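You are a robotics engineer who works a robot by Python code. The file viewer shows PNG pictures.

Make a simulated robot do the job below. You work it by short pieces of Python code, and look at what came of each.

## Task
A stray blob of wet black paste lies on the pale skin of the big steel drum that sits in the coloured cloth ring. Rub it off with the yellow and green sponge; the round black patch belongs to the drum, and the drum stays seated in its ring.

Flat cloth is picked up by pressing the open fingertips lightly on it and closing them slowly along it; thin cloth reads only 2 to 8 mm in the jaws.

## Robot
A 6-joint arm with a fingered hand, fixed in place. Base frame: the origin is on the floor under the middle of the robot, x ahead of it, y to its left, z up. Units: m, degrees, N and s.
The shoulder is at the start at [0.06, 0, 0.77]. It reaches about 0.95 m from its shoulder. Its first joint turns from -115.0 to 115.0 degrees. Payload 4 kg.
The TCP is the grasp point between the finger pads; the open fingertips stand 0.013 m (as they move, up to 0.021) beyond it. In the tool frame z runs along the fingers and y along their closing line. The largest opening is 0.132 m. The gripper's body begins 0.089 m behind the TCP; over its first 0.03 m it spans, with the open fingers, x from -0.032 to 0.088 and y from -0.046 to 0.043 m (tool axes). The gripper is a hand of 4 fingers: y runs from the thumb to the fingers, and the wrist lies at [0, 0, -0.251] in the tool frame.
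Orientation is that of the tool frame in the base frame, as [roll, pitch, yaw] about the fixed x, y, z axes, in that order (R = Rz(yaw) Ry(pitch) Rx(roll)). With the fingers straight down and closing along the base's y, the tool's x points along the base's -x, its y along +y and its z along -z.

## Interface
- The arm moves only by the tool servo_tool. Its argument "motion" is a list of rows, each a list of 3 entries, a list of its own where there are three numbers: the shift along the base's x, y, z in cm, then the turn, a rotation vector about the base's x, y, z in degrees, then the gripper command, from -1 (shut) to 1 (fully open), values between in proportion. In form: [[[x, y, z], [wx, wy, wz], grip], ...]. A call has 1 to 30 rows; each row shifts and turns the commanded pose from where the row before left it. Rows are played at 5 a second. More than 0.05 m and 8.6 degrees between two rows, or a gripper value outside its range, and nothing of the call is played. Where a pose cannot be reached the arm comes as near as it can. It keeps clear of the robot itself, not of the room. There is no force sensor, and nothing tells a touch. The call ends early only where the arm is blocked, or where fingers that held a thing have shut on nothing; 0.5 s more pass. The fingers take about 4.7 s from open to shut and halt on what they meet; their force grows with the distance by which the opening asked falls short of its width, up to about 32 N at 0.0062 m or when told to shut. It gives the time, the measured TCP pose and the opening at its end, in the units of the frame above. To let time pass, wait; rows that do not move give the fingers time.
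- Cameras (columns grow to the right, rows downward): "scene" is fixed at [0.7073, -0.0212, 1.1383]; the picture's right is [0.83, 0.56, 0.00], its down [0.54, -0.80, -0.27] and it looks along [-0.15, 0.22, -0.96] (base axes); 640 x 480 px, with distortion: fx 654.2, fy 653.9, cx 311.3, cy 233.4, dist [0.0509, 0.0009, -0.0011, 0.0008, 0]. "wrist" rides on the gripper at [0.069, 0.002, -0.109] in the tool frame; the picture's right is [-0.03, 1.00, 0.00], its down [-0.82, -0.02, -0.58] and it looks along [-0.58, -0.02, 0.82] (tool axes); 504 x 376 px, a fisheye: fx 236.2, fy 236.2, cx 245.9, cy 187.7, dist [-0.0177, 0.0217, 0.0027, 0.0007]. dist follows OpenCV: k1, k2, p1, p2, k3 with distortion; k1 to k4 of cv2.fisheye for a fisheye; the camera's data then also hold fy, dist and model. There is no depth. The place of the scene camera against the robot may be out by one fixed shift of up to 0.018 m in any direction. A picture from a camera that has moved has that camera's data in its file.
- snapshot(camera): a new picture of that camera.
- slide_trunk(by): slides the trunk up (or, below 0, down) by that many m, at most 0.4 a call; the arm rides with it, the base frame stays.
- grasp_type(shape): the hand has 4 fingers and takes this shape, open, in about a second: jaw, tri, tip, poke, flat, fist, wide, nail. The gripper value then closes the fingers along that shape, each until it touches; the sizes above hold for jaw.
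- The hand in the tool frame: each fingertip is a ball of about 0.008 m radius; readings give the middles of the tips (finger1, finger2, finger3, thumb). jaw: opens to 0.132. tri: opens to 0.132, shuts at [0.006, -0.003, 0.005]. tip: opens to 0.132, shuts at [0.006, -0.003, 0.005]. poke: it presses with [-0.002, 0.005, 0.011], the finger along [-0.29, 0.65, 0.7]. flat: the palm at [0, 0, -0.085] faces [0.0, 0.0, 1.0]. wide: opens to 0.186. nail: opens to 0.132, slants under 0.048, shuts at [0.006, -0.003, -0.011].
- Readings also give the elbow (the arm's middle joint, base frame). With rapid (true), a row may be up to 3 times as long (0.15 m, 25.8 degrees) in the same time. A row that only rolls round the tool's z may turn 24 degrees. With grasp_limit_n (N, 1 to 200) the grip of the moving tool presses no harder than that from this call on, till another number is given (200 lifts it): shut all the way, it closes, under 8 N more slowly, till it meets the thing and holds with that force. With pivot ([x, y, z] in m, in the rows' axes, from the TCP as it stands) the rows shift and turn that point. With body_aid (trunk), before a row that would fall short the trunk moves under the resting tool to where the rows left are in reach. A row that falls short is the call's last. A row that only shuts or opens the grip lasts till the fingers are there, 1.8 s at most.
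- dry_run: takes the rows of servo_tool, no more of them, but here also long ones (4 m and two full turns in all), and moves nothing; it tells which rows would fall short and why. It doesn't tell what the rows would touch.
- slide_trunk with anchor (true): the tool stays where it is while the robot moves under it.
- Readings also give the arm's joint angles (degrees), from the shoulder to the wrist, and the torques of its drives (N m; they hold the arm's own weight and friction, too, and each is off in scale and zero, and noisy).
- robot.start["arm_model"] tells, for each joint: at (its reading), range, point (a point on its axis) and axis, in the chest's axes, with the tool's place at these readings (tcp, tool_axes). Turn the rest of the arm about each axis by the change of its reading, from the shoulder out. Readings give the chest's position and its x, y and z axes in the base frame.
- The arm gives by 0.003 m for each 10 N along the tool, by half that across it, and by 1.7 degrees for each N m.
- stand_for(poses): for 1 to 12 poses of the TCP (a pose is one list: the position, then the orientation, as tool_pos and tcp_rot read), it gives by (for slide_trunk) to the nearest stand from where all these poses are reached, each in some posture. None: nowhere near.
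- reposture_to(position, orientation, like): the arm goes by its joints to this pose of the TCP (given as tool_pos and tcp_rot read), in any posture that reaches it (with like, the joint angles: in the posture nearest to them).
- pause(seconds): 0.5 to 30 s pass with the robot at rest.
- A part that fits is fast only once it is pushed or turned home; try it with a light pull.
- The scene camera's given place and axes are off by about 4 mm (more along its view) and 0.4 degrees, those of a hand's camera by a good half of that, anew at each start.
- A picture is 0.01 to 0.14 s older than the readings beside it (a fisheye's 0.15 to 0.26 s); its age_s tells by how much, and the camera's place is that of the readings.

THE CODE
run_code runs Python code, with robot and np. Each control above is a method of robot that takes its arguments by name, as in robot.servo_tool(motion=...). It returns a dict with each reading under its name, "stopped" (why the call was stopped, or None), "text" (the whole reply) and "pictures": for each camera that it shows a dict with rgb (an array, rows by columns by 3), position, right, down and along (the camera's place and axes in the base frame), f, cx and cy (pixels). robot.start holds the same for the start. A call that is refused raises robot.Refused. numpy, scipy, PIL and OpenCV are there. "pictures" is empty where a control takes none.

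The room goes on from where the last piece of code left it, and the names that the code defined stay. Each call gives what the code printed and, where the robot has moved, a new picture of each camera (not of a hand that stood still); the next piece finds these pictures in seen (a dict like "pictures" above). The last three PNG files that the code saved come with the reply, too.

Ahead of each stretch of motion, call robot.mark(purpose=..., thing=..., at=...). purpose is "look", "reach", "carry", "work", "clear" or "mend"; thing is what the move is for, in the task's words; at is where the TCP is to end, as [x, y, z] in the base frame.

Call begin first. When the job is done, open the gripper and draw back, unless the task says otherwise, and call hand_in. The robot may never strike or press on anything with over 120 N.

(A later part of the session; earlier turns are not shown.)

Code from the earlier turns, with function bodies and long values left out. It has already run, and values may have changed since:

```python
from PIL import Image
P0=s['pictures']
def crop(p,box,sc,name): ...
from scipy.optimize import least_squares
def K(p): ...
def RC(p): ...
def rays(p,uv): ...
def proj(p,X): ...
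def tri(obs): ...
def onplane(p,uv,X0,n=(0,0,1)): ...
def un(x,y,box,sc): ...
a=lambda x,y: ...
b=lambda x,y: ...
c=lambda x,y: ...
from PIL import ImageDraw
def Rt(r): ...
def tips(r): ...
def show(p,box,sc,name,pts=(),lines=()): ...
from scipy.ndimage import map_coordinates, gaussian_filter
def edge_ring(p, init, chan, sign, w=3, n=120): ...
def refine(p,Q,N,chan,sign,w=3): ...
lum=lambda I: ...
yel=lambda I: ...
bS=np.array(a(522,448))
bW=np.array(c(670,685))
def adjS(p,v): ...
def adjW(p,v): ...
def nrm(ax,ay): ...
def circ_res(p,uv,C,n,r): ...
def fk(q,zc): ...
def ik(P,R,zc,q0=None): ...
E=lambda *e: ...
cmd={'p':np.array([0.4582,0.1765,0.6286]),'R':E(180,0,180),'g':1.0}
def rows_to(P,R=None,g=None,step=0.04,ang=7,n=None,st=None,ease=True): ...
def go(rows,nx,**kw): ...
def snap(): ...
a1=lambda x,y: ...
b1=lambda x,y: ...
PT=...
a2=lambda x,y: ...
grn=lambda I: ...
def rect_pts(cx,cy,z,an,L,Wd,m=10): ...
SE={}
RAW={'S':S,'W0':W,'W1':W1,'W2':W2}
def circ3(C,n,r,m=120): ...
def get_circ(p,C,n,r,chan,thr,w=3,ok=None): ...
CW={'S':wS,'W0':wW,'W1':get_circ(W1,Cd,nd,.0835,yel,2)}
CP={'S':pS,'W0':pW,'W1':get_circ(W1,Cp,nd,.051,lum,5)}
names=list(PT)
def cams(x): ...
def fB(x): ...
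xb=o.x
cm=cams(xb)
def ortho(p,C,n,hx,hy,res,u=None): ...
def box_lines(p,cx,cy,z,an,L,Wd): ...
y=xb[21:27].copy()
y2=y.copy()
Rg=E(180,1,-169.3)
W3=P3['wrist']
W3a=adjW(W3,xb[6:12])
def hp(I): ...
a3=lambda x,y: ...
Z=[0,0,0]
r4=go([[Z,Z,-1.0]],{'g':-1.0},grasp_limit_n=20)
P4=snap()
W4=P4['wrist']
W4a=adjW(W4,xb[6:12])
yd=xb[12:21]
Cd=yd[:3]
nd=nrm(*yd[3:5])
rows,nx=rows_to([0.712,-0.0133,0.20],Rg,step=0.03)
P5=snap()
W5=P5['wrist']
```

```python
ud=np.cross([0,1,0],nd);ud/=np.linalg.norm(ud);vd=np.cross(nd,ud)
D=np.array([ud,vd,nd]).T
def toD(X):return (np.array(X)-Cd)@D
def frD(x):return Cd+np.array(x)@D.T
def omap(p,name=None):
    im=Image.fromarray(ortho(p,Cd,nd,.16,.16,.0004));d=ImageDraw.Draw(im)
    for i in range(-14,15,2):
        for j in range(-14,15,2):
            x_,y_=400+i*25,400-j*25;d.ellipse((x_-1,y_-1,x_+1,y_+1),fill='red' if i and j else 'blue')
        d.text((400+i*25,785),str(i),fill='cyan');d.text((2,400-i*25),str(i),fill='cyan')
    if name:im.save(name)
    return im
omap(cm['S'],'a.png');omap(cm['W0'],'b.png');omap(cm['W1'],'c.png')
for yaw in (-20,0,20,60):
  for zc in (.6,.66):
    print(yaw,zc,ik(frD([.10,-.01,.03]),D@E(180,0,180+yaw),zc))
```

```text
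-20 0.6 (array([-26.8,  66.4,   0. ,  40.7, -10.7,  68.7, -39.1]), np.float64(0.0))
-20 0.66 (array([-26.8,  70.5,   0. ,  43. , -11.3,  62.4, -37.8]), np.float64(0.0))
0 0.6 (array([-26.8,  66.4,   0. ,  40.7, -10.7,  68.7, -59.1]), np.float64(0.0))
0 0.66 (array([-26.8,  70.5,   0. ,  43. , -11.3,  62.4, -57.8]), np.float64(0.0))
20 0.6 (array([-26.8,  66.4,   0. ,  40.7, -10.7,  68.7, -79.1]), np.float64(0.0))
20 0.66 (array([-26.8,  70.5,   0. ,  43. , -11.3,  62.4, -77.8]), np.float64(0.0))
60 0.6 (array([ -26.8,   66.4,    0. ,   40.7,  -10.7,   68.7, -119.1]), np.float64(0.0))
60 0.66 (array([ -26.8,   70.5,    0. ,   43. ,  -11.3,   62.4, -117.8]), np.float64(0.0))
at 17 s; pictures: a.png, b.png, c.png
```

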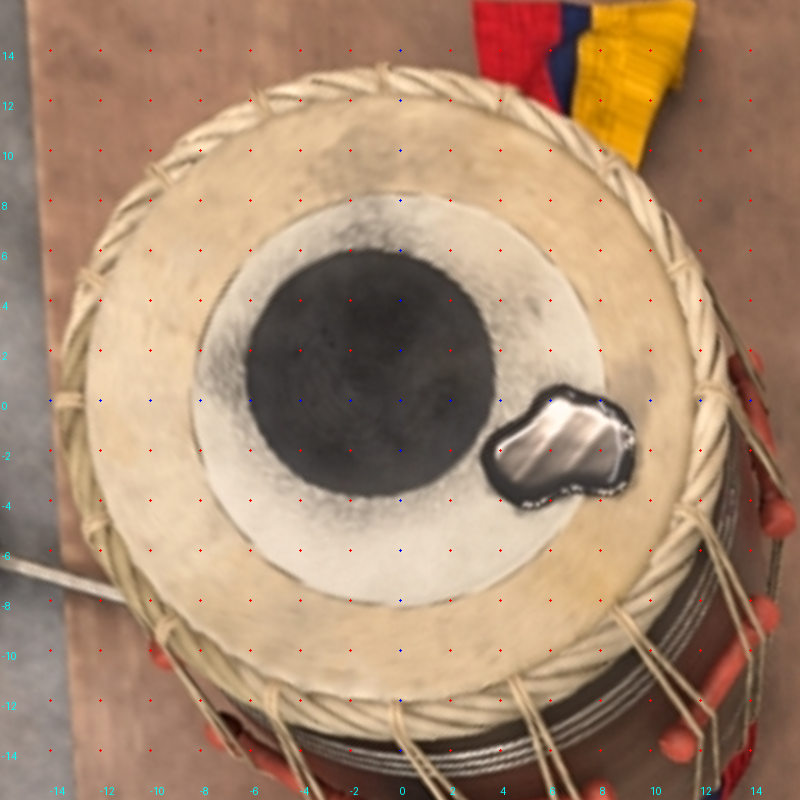

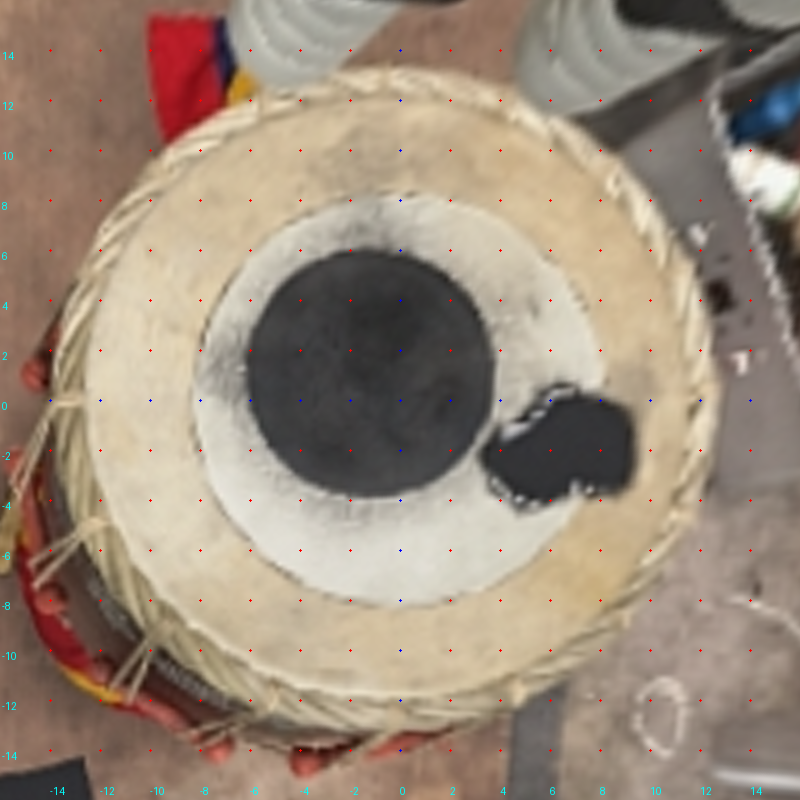

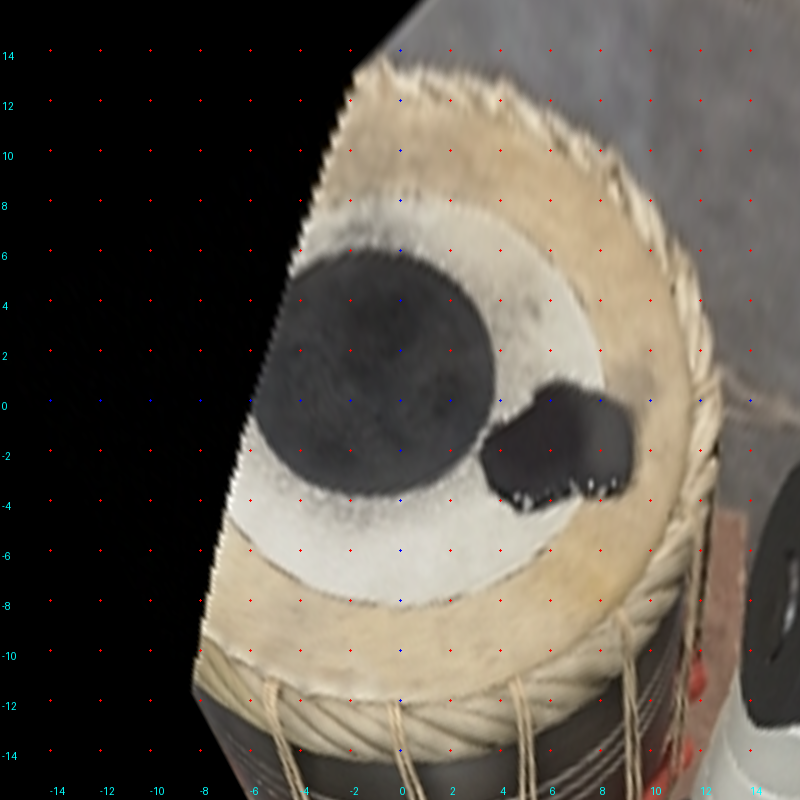

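```python
yw=-12;Rw=D@E(180,0,180+yw)
e_l=np.array([np.cos(np.radians(yw)),np.sin(np.radians(yw)),0]);e_t=np.array([-e_l[1],e_l[0],0])
B0=np.array([.064,-.019,0])
def wp(t,l,h): return frD(B0+e_t*(t+0.02)+e_l*l+[0,0,h])
Ph=wp(-0.045,0,0.06);print(Ph)
robot.mark(purpose='carry',thing='yellow and green sponge',at=Ph.tolist())
r6=robot.slide_trunk(by=0.27);print(r6['text']);cmd['p']=cmd['p']+[0,0,0.27];P6=snap()
rowsA,nA=rows_to(wp(-0.075,0,0.072),Rw,step=0.035,ease=False)
rowsA=[[(np.array(rowsA[0][0])/2).tolist(),(np.array(rowsA[0][1])/2).tolist(),-1.0]]*2+rowsA[1:]
rowsB,nB=rows_to(Ph,Rw,step=0.02,st=nA)
dr=robot.dry_run(motion=rowsA+rowsB)['text'];print(dr,nA['p'])
if 'every row is in reach' in dr and r6['opening']>0.005:
    r7=go(rowsA+rowsB,nB);P7=snap()
    crop(P7['scene'],(280,100,480,280),5,'a.png');crop(P7['wrist'],(100,0,400,280),4,'b.png')
```

```text
[0.6488 0.2428 0.4494]
t: 20.9
tool_pos: [0.7133, -0.0126, 0.469]
tcp_rot: [179.9, 0.9, -169.2]
opening: 0.0267
shape: jaw
fingertips: [[0.0178, -0.0111, -0.0013], [-0.0187, -0.0119, -0.0011], [-0.0179, -0.032, 0.005], [0.0179, -0.0314, 0.0057]]
joint angles: [1.3, 61.6, 0.0, 52.8, 0.3, 64.6, -102.1]
joint torques: [-0.33, -24.72, 0.17, -6.09, 0.19, 0.05, 0.05]
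elbow: [0.4196, -0.0102, 0.8103]
trunk travel left (down, up): [-0.367, 0.623]
chest position: [0.0009, -0.0012, 0.6588]
chest axes: [[1.0, 0.0, 0.0001], [0.0, 1.0, 0.0], [-0.0001, 0.0, 1.0]]
every row is in reach
fingertips at the last pose, as now bent (base frame): [[0.63, 0.236, 0.448], [0.665, 0.227, 0.454], [0.661, 0.207, 0.45], [0.627, 0.215, 0.444]] [0.6404 0.2151 0.4637]
t: 23.4
tool_pos: [0.6488, 0.2412, 0.4508]
tcp_rot: [-175.1, 9.8, 168.0]
opening: 0.0266
shape: jaw
fingertips: [[0.0178, -0.0111, -0.0013], [-0.0187, -0.0119, -0.0011], [-0.0179, -0.032, 0.005], [0.0179, -0.0314, 0.0057]]
joint angles: [-26.3, 57.1, 0.0, 67.9, -12.9, 51.1, -43.5]
joint torques: [0.02, -23.79, 0.33, -5.21, 0.12, -0.15, -0.01]
elbow: [0.3715, 0.153, 0.8357]
joints allow a turn about the tool's z of: [210.0, -130.0]
trunk travel left (down, up): [-0.367, 0.623]
chest position: [0.0009, -0.0012, 0.6588]
chest axes: [[1.0, 0.0, 0.0], [0.0, 1.0, 0.0], [0.0, 0.0, 1.0]]
at 23 s; pictures: scene, wrist, a.png, b.png
```

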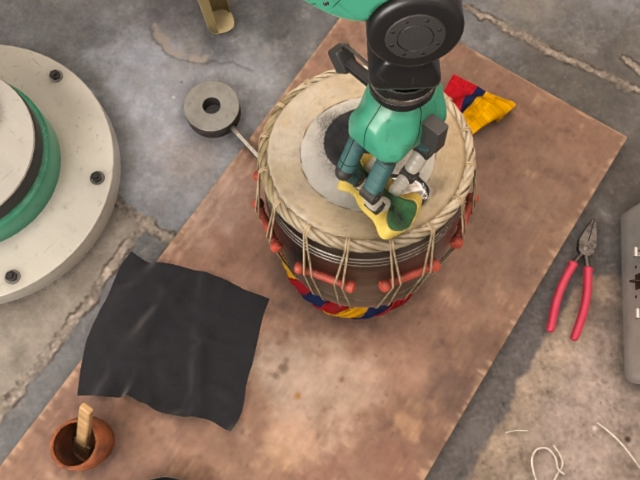

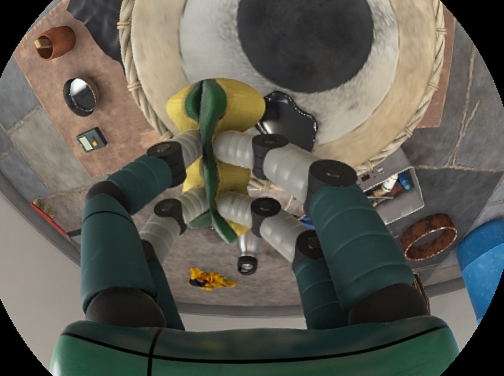

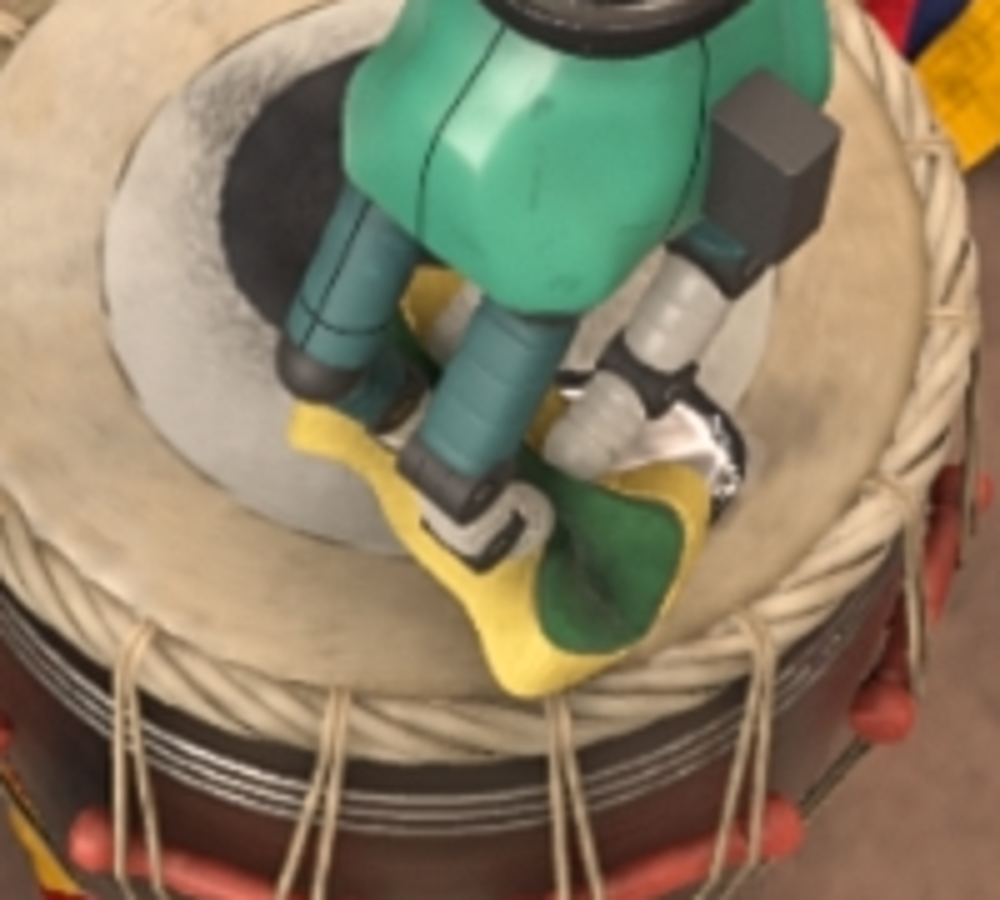

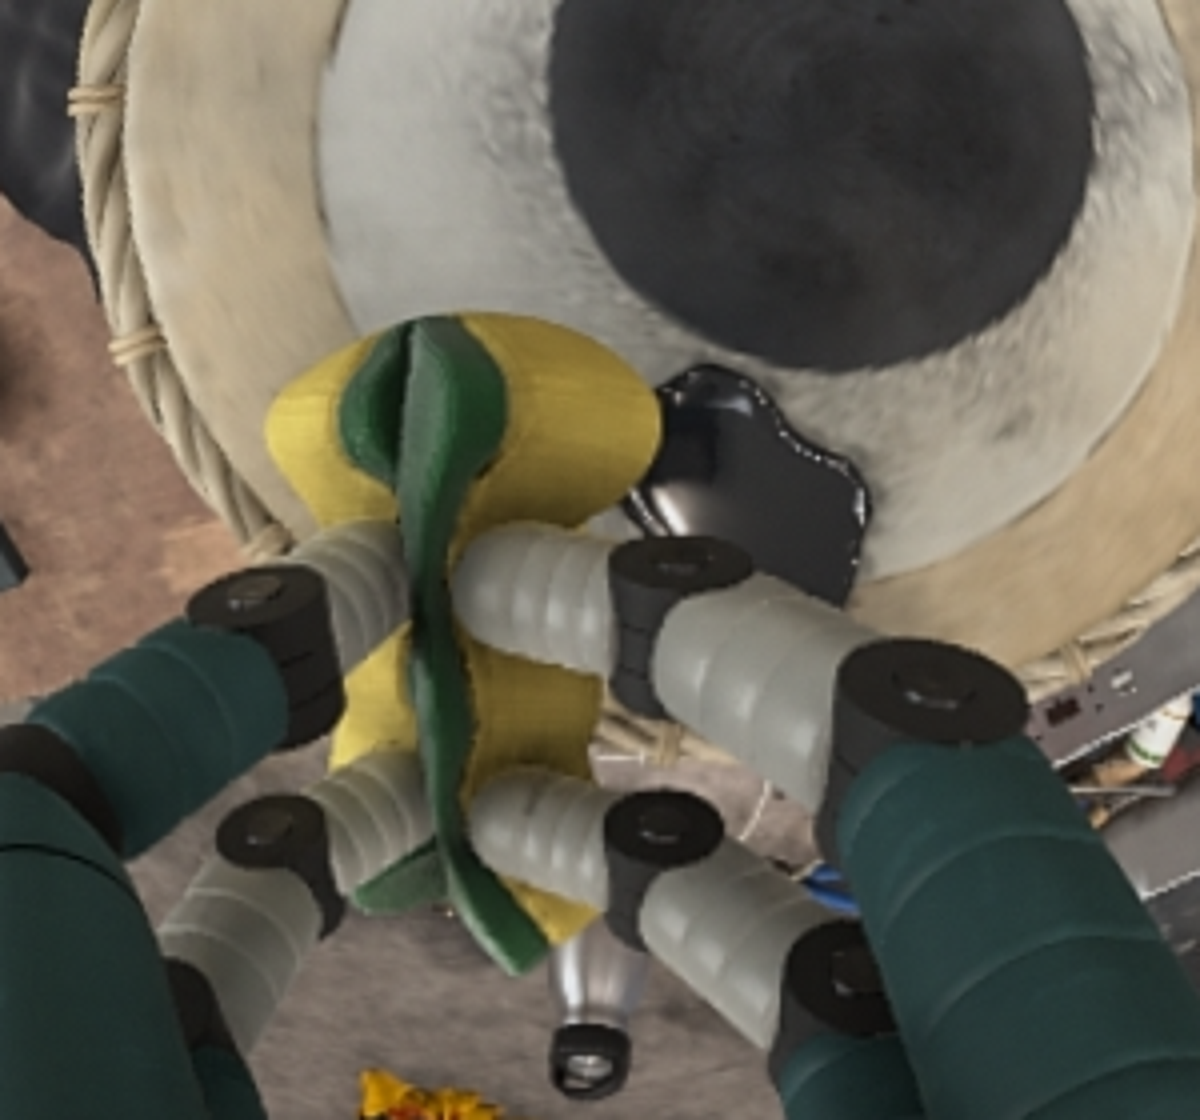

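```python
W6=P6['wrist'];W7=P7['wrist'];W7a=adjW(W7,xb[6:12]);W6a=adjW(W6,xb[6:12])
Cp=np.r_[yd[6:8],0];Cp[2]=Cd[2]-((Cp-Cd)[:2]@nd[:2])/nd[2]
w7=get_circ(W7a,Cd,nd,yd[5],yel,2,5);p7=get_circ(W7a,Cp,nd,yd[8],lum,8,5)
w7=w7[(w7[:,1]>3)&(((w7[:,0]<200)&(w7[:,1]<75))|((w7[:,0]>325)&(w7[:,1]<150)))];p7=p7[p7[:,1]>3]
CW['W7']=w7;CP['W7']=p7;RAW['W7']=W7
w6=get_circ(W6a,Cd,nd,yd[5],yel,2,3);p6=get_circ(W6a,Cp,nd,yd[8],lum,8,3)
RAW['W3']=W3
X,N,I=rect_pts(*xb[21:27]);q=proj(W3a,X);nn=proj(W3a,X+N*.001)-q;nn/=np.linalg.norm(nn,axis=1)[:,None]
e,g=refine(W3,q,nn,grn,1,4);SE['W3']=(e[g>5],I[g>5]);PT['dot2']['W3']=a3(880,477)
show(W7,(100,0,450,200),3,'a.png',np.r_[w7,p7],[proj(W7a,circ3(Cd,nd,yd[5])[0]),proj(W7a,circ3(Cp,nd,yd[8])[0])])
o=least_squares(fB,np.r_[xb,np.zeros(12)],loss='soft_l1',x_scale=.01);xc=o.x;sd=np.sqrt(np.diag(np.linalg.inv(o.jac.T@o.jac)))
for sl in (slice(0,6),slice(6,12),slice(12,21),slice(21,27)):print(xc[sl],sd[sl])
cm2=cams(xc);n2=nrm(*xc[15:17])
print('old plane at blob above new',(frD(B0)-xc[12:15])@n2,'tcp h',(np.array(r7['tool_pos'])-xc[12:15])@n2, xc[27+3*len(names):].reshape(-1,6))
a7=lambda x,y:un(x,y,(280,100),5);b7=lambda x,y:un(x,y,(100,0),4)
for nm,u,v in [('near-left',a7(292,430),b7(268,425)),('near-right',a7(430,268),b7(660,420))]:
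    X,e=tri([(cm2['S'],u),(cm2['W7'],v)]);print(nm,(X-r7['tool_pos'])@Rt(r7),e)
T7=lambda x:np.array(x)@Rt(r7).T+r7['tool_pos']
S7=dict(cm2['S'],rgb=P7['scene']['rgb'])
show(S7,(280,100,480,280),5,'b.png',proj(S7,tips(r7)),[proj(S7,T7([[.048,-.021,z],[-.048,-.021,z]])) for z in (.01,.02,.03,.04)])
```

```text
[ 0.0098  0.0031 -0.0073 -0.0023 -0.004  -0.0009] [0.0032 0.0023 0.0023 0.0024 0.0033 0.0033]
[-0.0024  0.0006  0.0008 -0.0016 -0.0005 -0.0001] [0.0015 0.0019 0.0015 0.0019 0.0018 0.0022]
[ 0.6013  0.2788  0.3762 -0.1502  0.1221  0.0825  0.5898  0.2895  0.0503] [0.0015 0.0015 0.0021 0.0055 0.0041 0.0003 0.0015 0.0015 0.0002]
[ 0.7222 -0.014   0.0435  0.1852  0.0957  0.0647] [0.0017 0.0015 0.0021 0.0041 0.0004 0.0003]
old plane at blob above new 0.0005755642209626083 tcp h 0.061757134249307795 [[ 0.      0.0002  0.0002 -0.0002 -0.0006  0.0001]
 [ 0.0003 -0.0001  0.0002  0.0007 -0.0012 -0.0006]
 [-0.0003  0.0002 -0.      0.0003  0.0005 -0.    ]
 [-0.0002 -0.0024 -0.0003 -0.0012  0.0005 -0.0001]
 [ 0.0001  0.0002 -0.0001  0.0003  0.0006  0.0004]]
near-left [ 0.0357 -0.0458  0.012 ] [0.0001, 0.0001]
near-right [0.038  0.0035 0.0006] [0.0028, 0.0028]
at 23 s; pictures: a.png, b.png
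```

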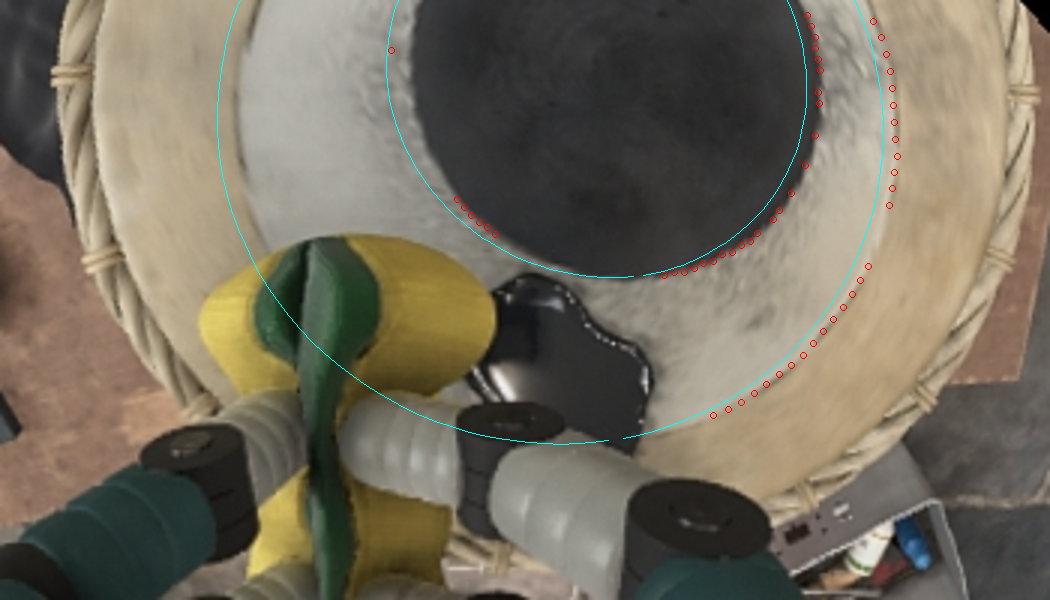

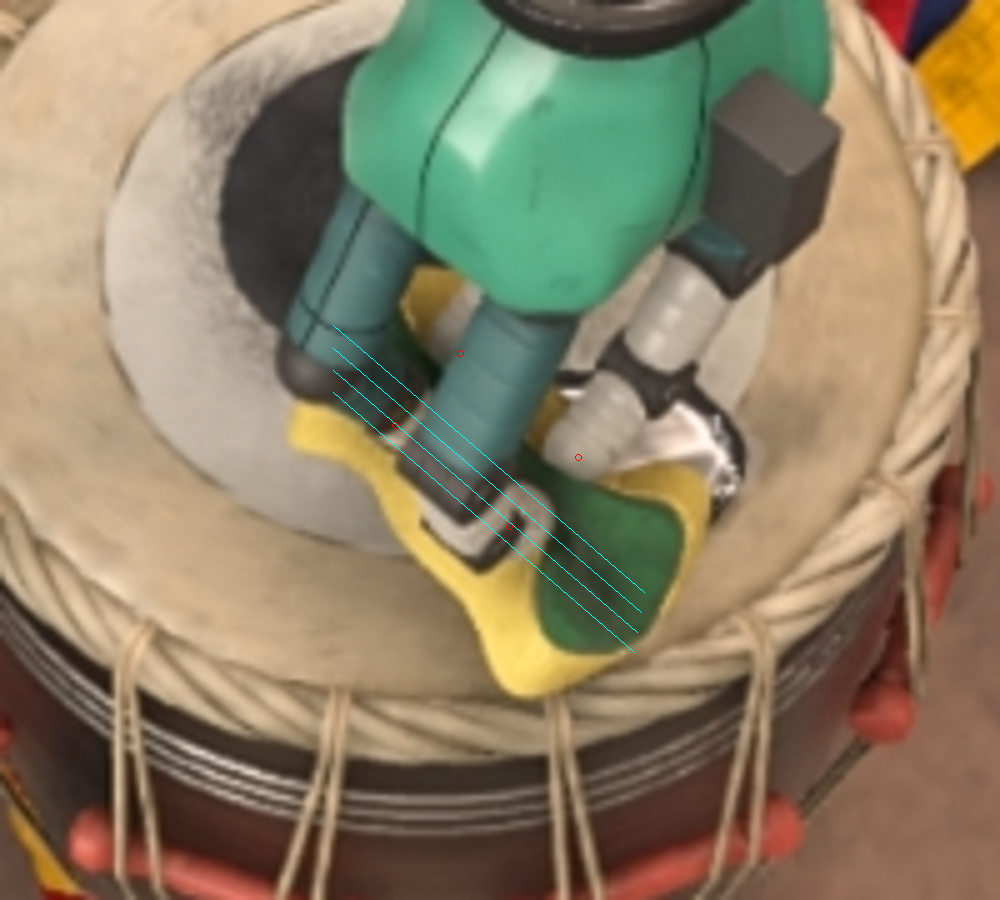

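```python
W7b=cm2['W7'];Cd2=xc[12:15];Cp2=np.r_[xc[18:20],0];Cp2[2]=Cd2[2]-((Cp2-Cd2)[:2]@n2[:2])/n2[2]
w7=get_circ(W7b,Cd2,n2,xc[17],yel,2,6);p7=get_circ(W7b,Cp2,n2,xc[20],lum,12,7)
w7=w7[(w7[:,1]>3)&(((w7[:,0]<200)&(w7[:,1]<75))|((w7[:,0]>325)&(w7[:,1]<150)))];p7=p7[p7[:,1]>3]
CW['W7']=w7;CP['W7']=p7
o=least_squares(fB,xc,loss='soft_l1',x_scale=.01);xc=o.x
for sl in (slice(0,6),slice(6,12),slice(12,21),slice(21,27)):print(xc[sl])
cm2=cams(xc);n2=nrm(*xc[15:17]);Cd2=xc[12:15];Cp2=np.r_[xc[18:20],0];Cp2[2]=Cd2[2]-((Cp2-Cd2)[:2]@n2[:2])/n2[2]
print('old plane at blob above new',(frD(B0)-xc[12:15])@n2,'tcp h',(np.array(r7['tool_pos'])-xc[12:15])@n2, xc[27+3*len(names):].reshape(-1,6))
show(W7,(100,0,450,200),3,'a.png',np.r_[w7,p7],[proj(cm2['W7'],circ3(Cd2,n2,xc[17])[0]),proj(cm2['W7'],circ3(Cp2,n2,xc[20])[0])])
W6a=adjW(W6,xc[6:12]);show(W6,(384,0,504,220),5,'b.png',[],[proj(W6a,circ3(Cd2,n2,xc[17])[0]),proj(W6a,circ3(Cp2,n2,xc[20])[0])])
print(W7['position'],r7['pictures']['wrist']['position'] if r7['pictures'] else None,T7([.069,.002,-.109]))
```

```text
[ 0.0099  0.003  -0.0071 -0.0031 -0.0041 -0.0014]
[-0.0033  0.001   0.0005 -0.0015 -0.0006 -0.0005]
[ 0.6017  0.2783  0.3759 -0.1506  0.1216  0.0825  0.5902  0.2889  0.0502]
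[ 0.7226 -0.015   0.0439  0.1854  0.0956  0.0647]
old plane at blob above new 0.0009449384488255402 tcp h 0.06214185700086034 [[ 0.      0.0004  0.0001 -0.0002 -0.0006  0.0003]
 [ 0.0004 -0.     -0.      0.0006 -0.0011 -0.0007]
 [-0.0002  0.0001 -0.0001  0.0002  0.0005 -0.0001]
 [-0.0004 -0.0029  0.0001 -0.001   0.0004 -0.0001]
 [ 0.0001  0.0002 -0.0002  0.0002  0.0007  0.0004]]
[0.5682 0.271  0.5464] None [0.5666 0.2702 0.5459]
at 23 s; pictures: a.png, b.png
```

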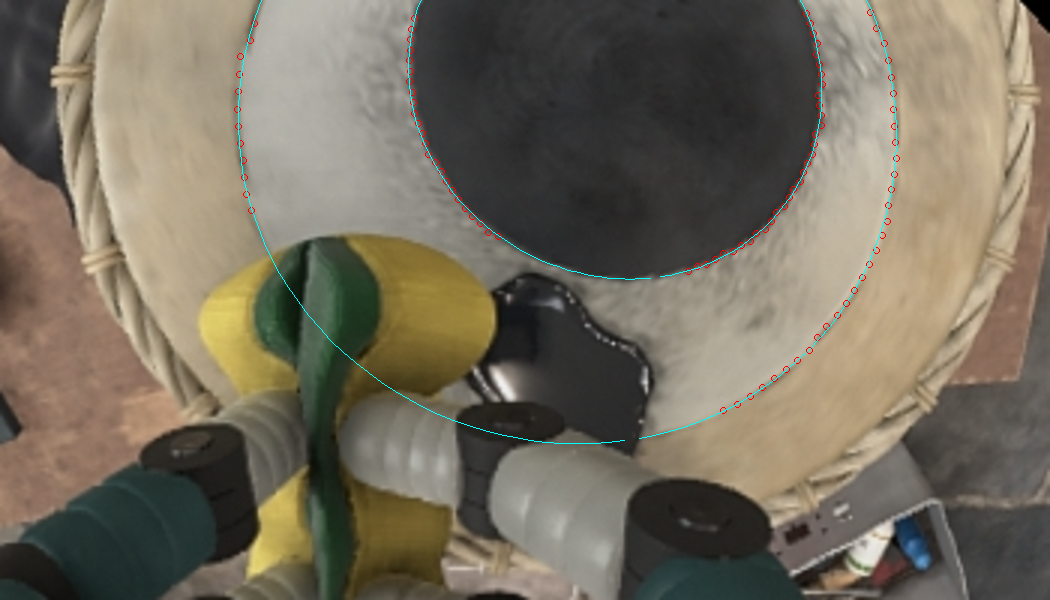

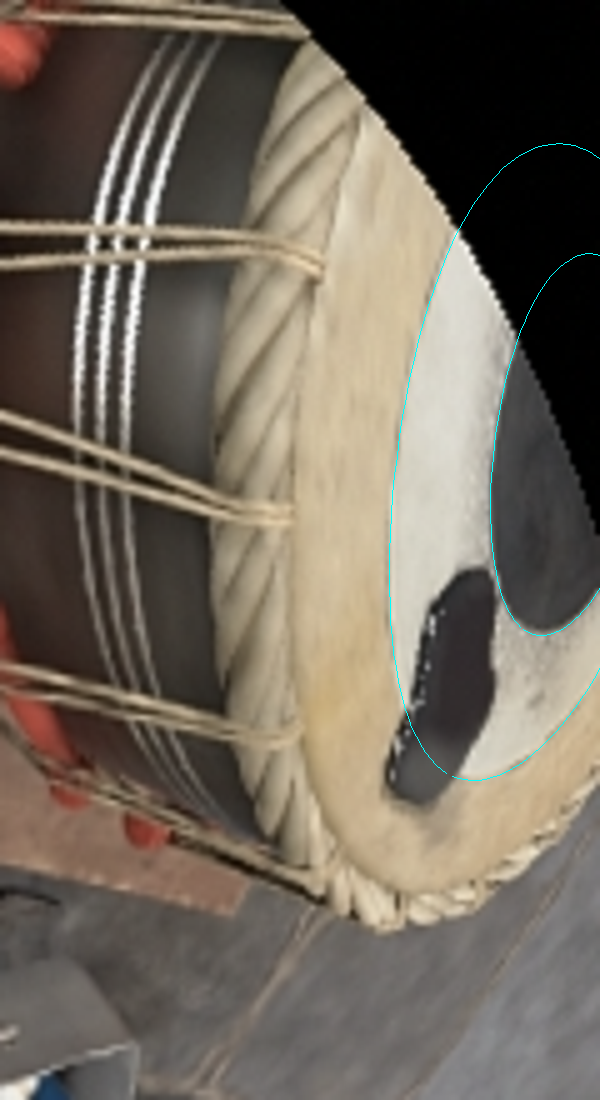

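```python
robot.mark(purpose='work',thing='blob of black paste on the drum skin, with the sponge',at=wp(-0.045,0,0.028).tolist())
rows,nx=rows_to(wp(-0.045,0,0.028),step=0.008)
r8=go(rows,nx);P8=snap()
def rep(r,P):
    print('err',toD(r['tool_pos'])-toD(cmd['p']),'h',toD(r['tool_pos'])[2].round(4))
    crop(P['scene'],(280,100,480,280),5,'a.png');crop(P['wrist'],(100,0,400,280),4,'b.png')
rep(r8,P8)
```

```text
t: 25.0
tool_pos: [0.6542, 0.2388, 0.4208]
tcp_rot: [-175.1, 10.0, 167.8]
opening: 0.0266
shape: jaw
fingertips: [[0.0178, -0.0111, -0.0013], [-0.0187, -0.0119, -0.0011], [-0.0179, -0.032, 0.005], [0.0179, -0.0314, 0.0057]]
joint angles: [-25.8, 60.3, 0.0, 66.9, -13.5, 48.7, -43.2]
joint torques: [0.31, -20.63, 0.18, -4.67, -0.11, -0.17, 0.07]
elbow: [0.3808, 0.1544, 0.8188]
joints allow a turn about the tool's z of: [210.0, -130.0]
trunk travel left (down, up): [-0.367, 0.623]
chest position: [0.0007, -0.0012, 0.6589]
chest axes: [[1.0, 0.0, 0.0004], [0.0, 1.0, 0.0001], [-0.0004, -0.0001, 1.0]]
err [ 0.0011 -0.0005  0.0026] h 0.0306
at 25 s; pictures: scene, wrist, a.png, b.png
```

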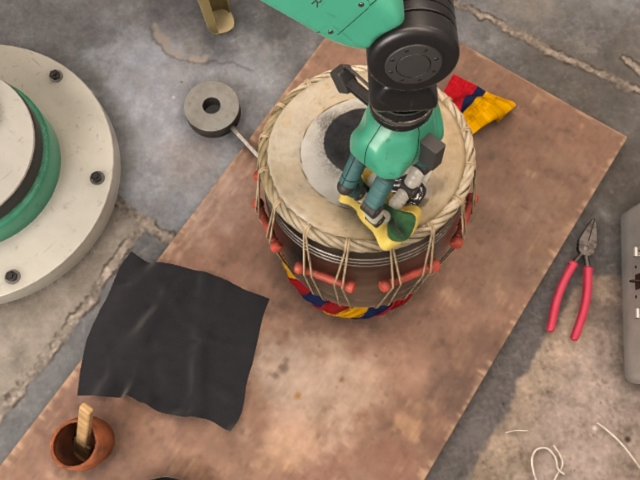

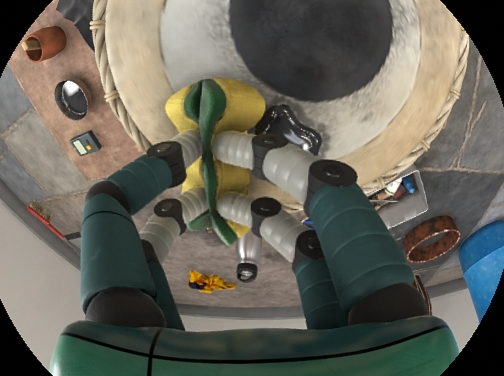

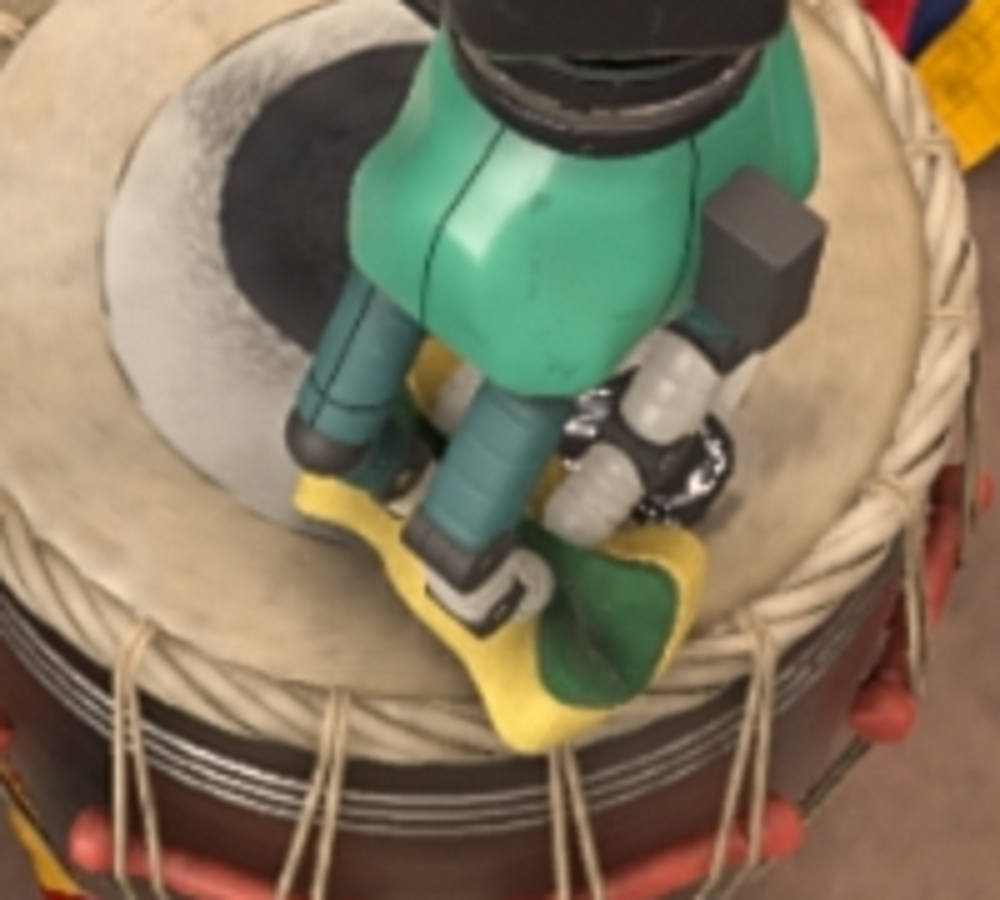

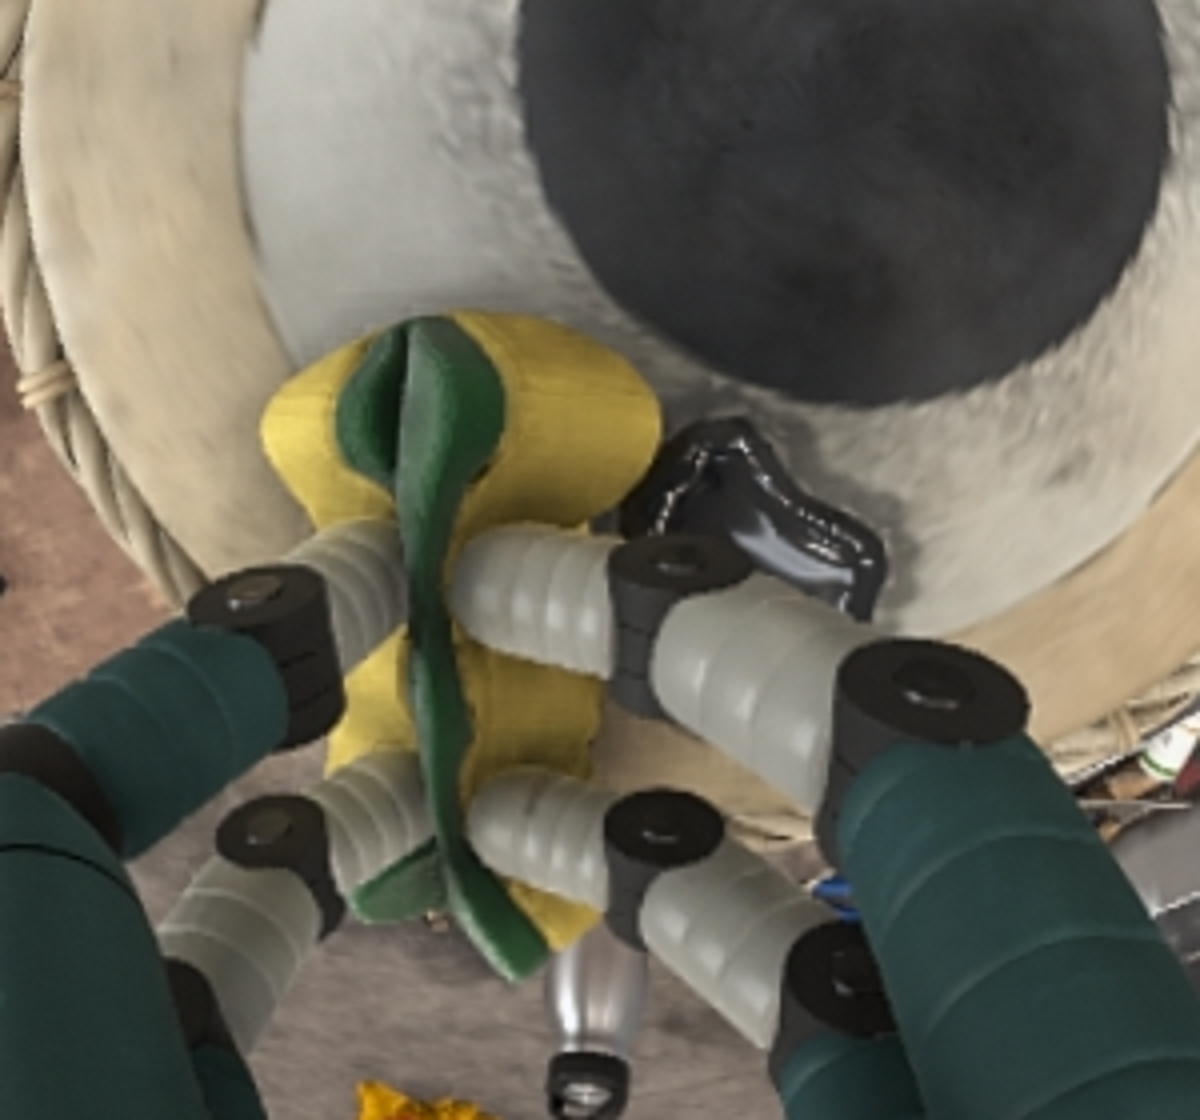

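```python
def path(pts,step=0.011):
    st=dict(cmd);R=[]
    for p in pts:
        r,st=rows_to(p,step=step,st=st);R+=r
    return R,st
robot.mark(purpose='work',thing='blob of black paste on the drum skin, with the sponge',at=wp(-0.05,0,0.028).tolist())
rows,nx=path([wp(0.042,0,0.028),wp(-0.05,0,0.028)]);print(len(rows))
r9=go(rows,nx);P9=snap();rep(r9,P9)
```

```text
19
t: 29.5
tool_pos: [0.654, 0.235, 0.4213]
tcp_rot: [-175.2, 10.1, 168.0]
opening: 0.0264
shape: jaw
fingertips: [[0.0176, -0.0122, -0.0004], [-0.0179, -0.0119, -0.0026], [-0.0179, -0.032, 0.005], [0.018, -0.03, 0.005]]
joint angles: [-25.5, 59.8, 0.0, 67.9, -13.4, 48.0, -43.5]
joint torques: [1.74, -19.45, 0.22, -3.61, -0.25, 0.43, -0.01]
elbow: [0.3789, 0.1531, 0.821]
joints allow a turn about the tool's z of: [210.0, -130.0]
trunk travel left (down, up): [-0.367, 0.623]
chest position: [0.0007, -0.0012, 0.6588]
chest axes: [[1.0, 0.0, 0.0004], [0.0, 1.0, 0.0001], [-0.0004, -0.0001, 1.0]]
err [0.002  0.0005 0.0027] h 0.0307
at 30 s; pictures: scene, wrist, a.png, b.png
```

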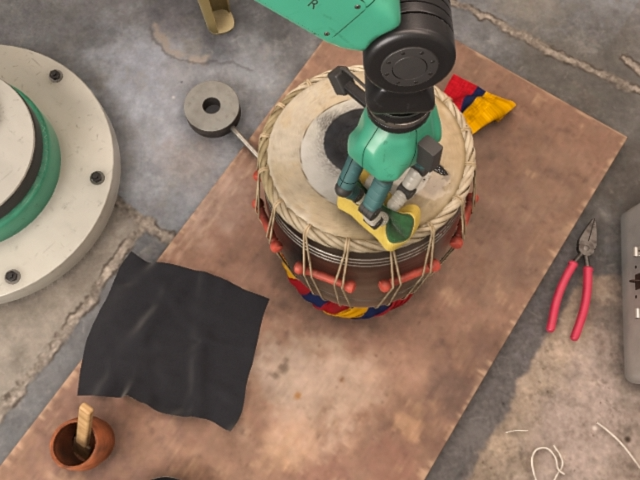

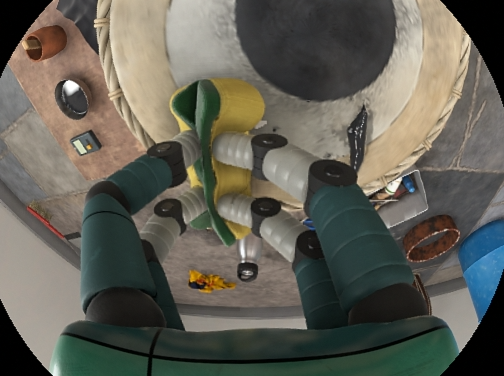

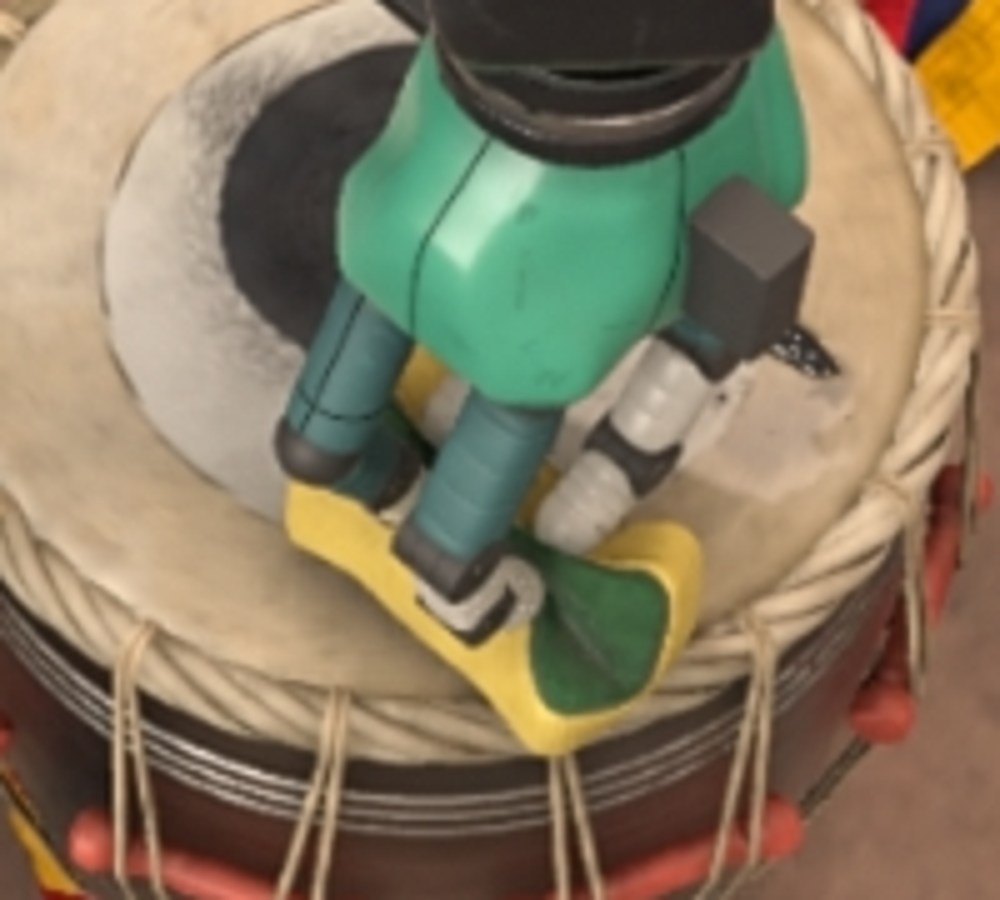

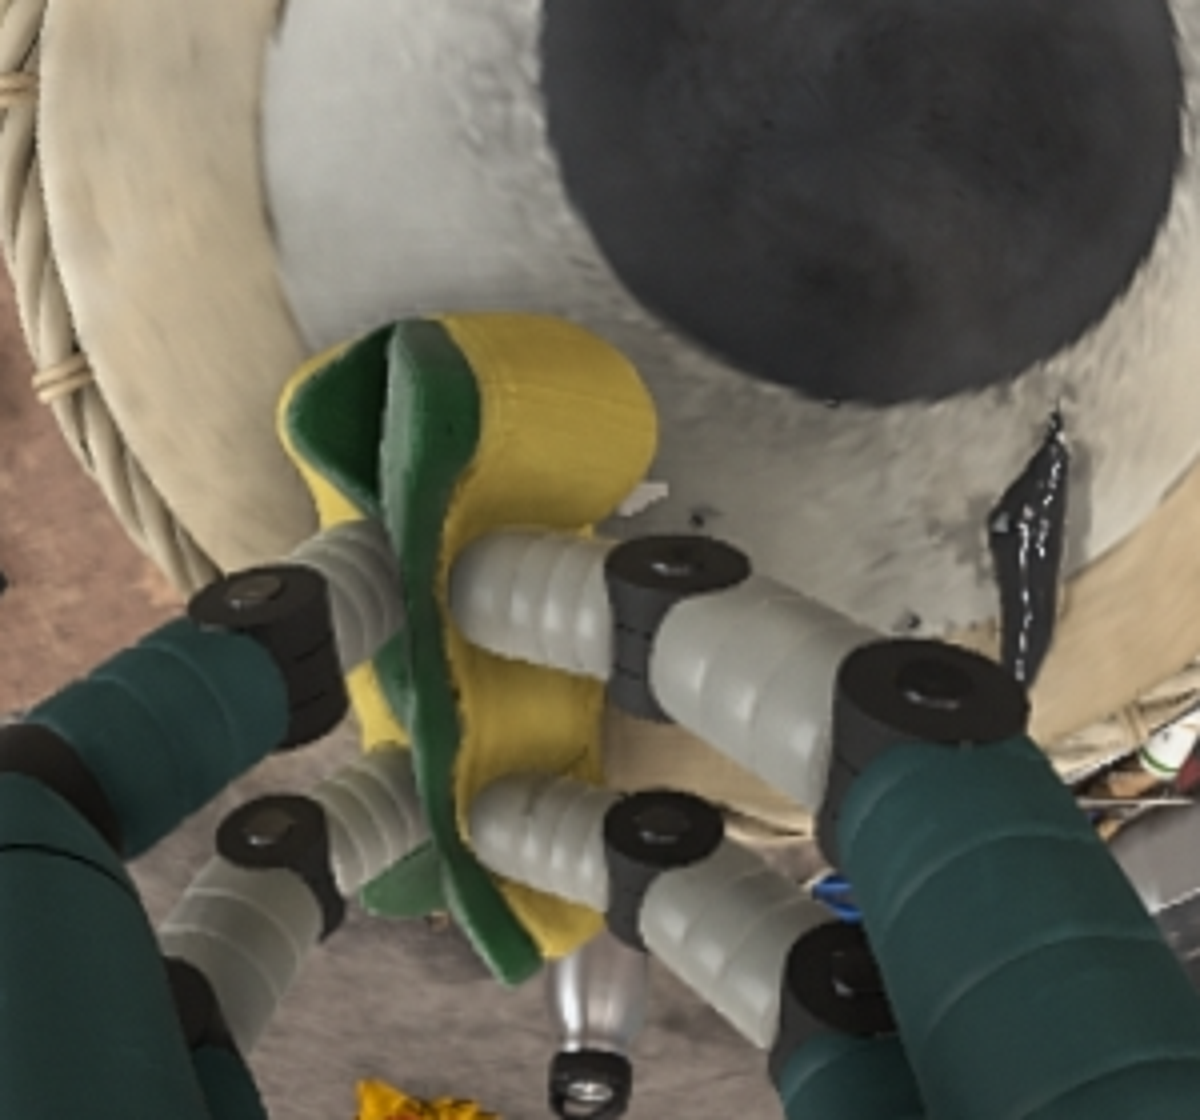

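```python
def maps(P,name='c.png'):
    Sx=adjS(P['scene'],xc[:6]);Wx=adjW(P['wrist'],xc[6:12]);ims=[]
    for p in (Sx,Wx):
        im=Image.fromarray(ortho(p,frD(B0),nd,.08,.11,.00025,u=D@e_l));d=ImageDraw.Draw(im)
        for i in range(-6,7,2):
            d.text((320+i*40,865),str(i),fill='cyan')
            for j in range(-10,11,2):
                x_,y_=320+i*40,440-j*40;d.ellipse((x_-1,y_-1,x_+1,y_+1),fill='red' if i and j else 'blue');d.text((2,y_),str(j),fill='cyan')
        ims.append(np.array(im))
    Image.fromarray(np.hstack(ims)).save(name)
maps(P9,'a.png');maps(P0,'b.png')
```

```text
at 30 s; pictures: a.png, b.png
```

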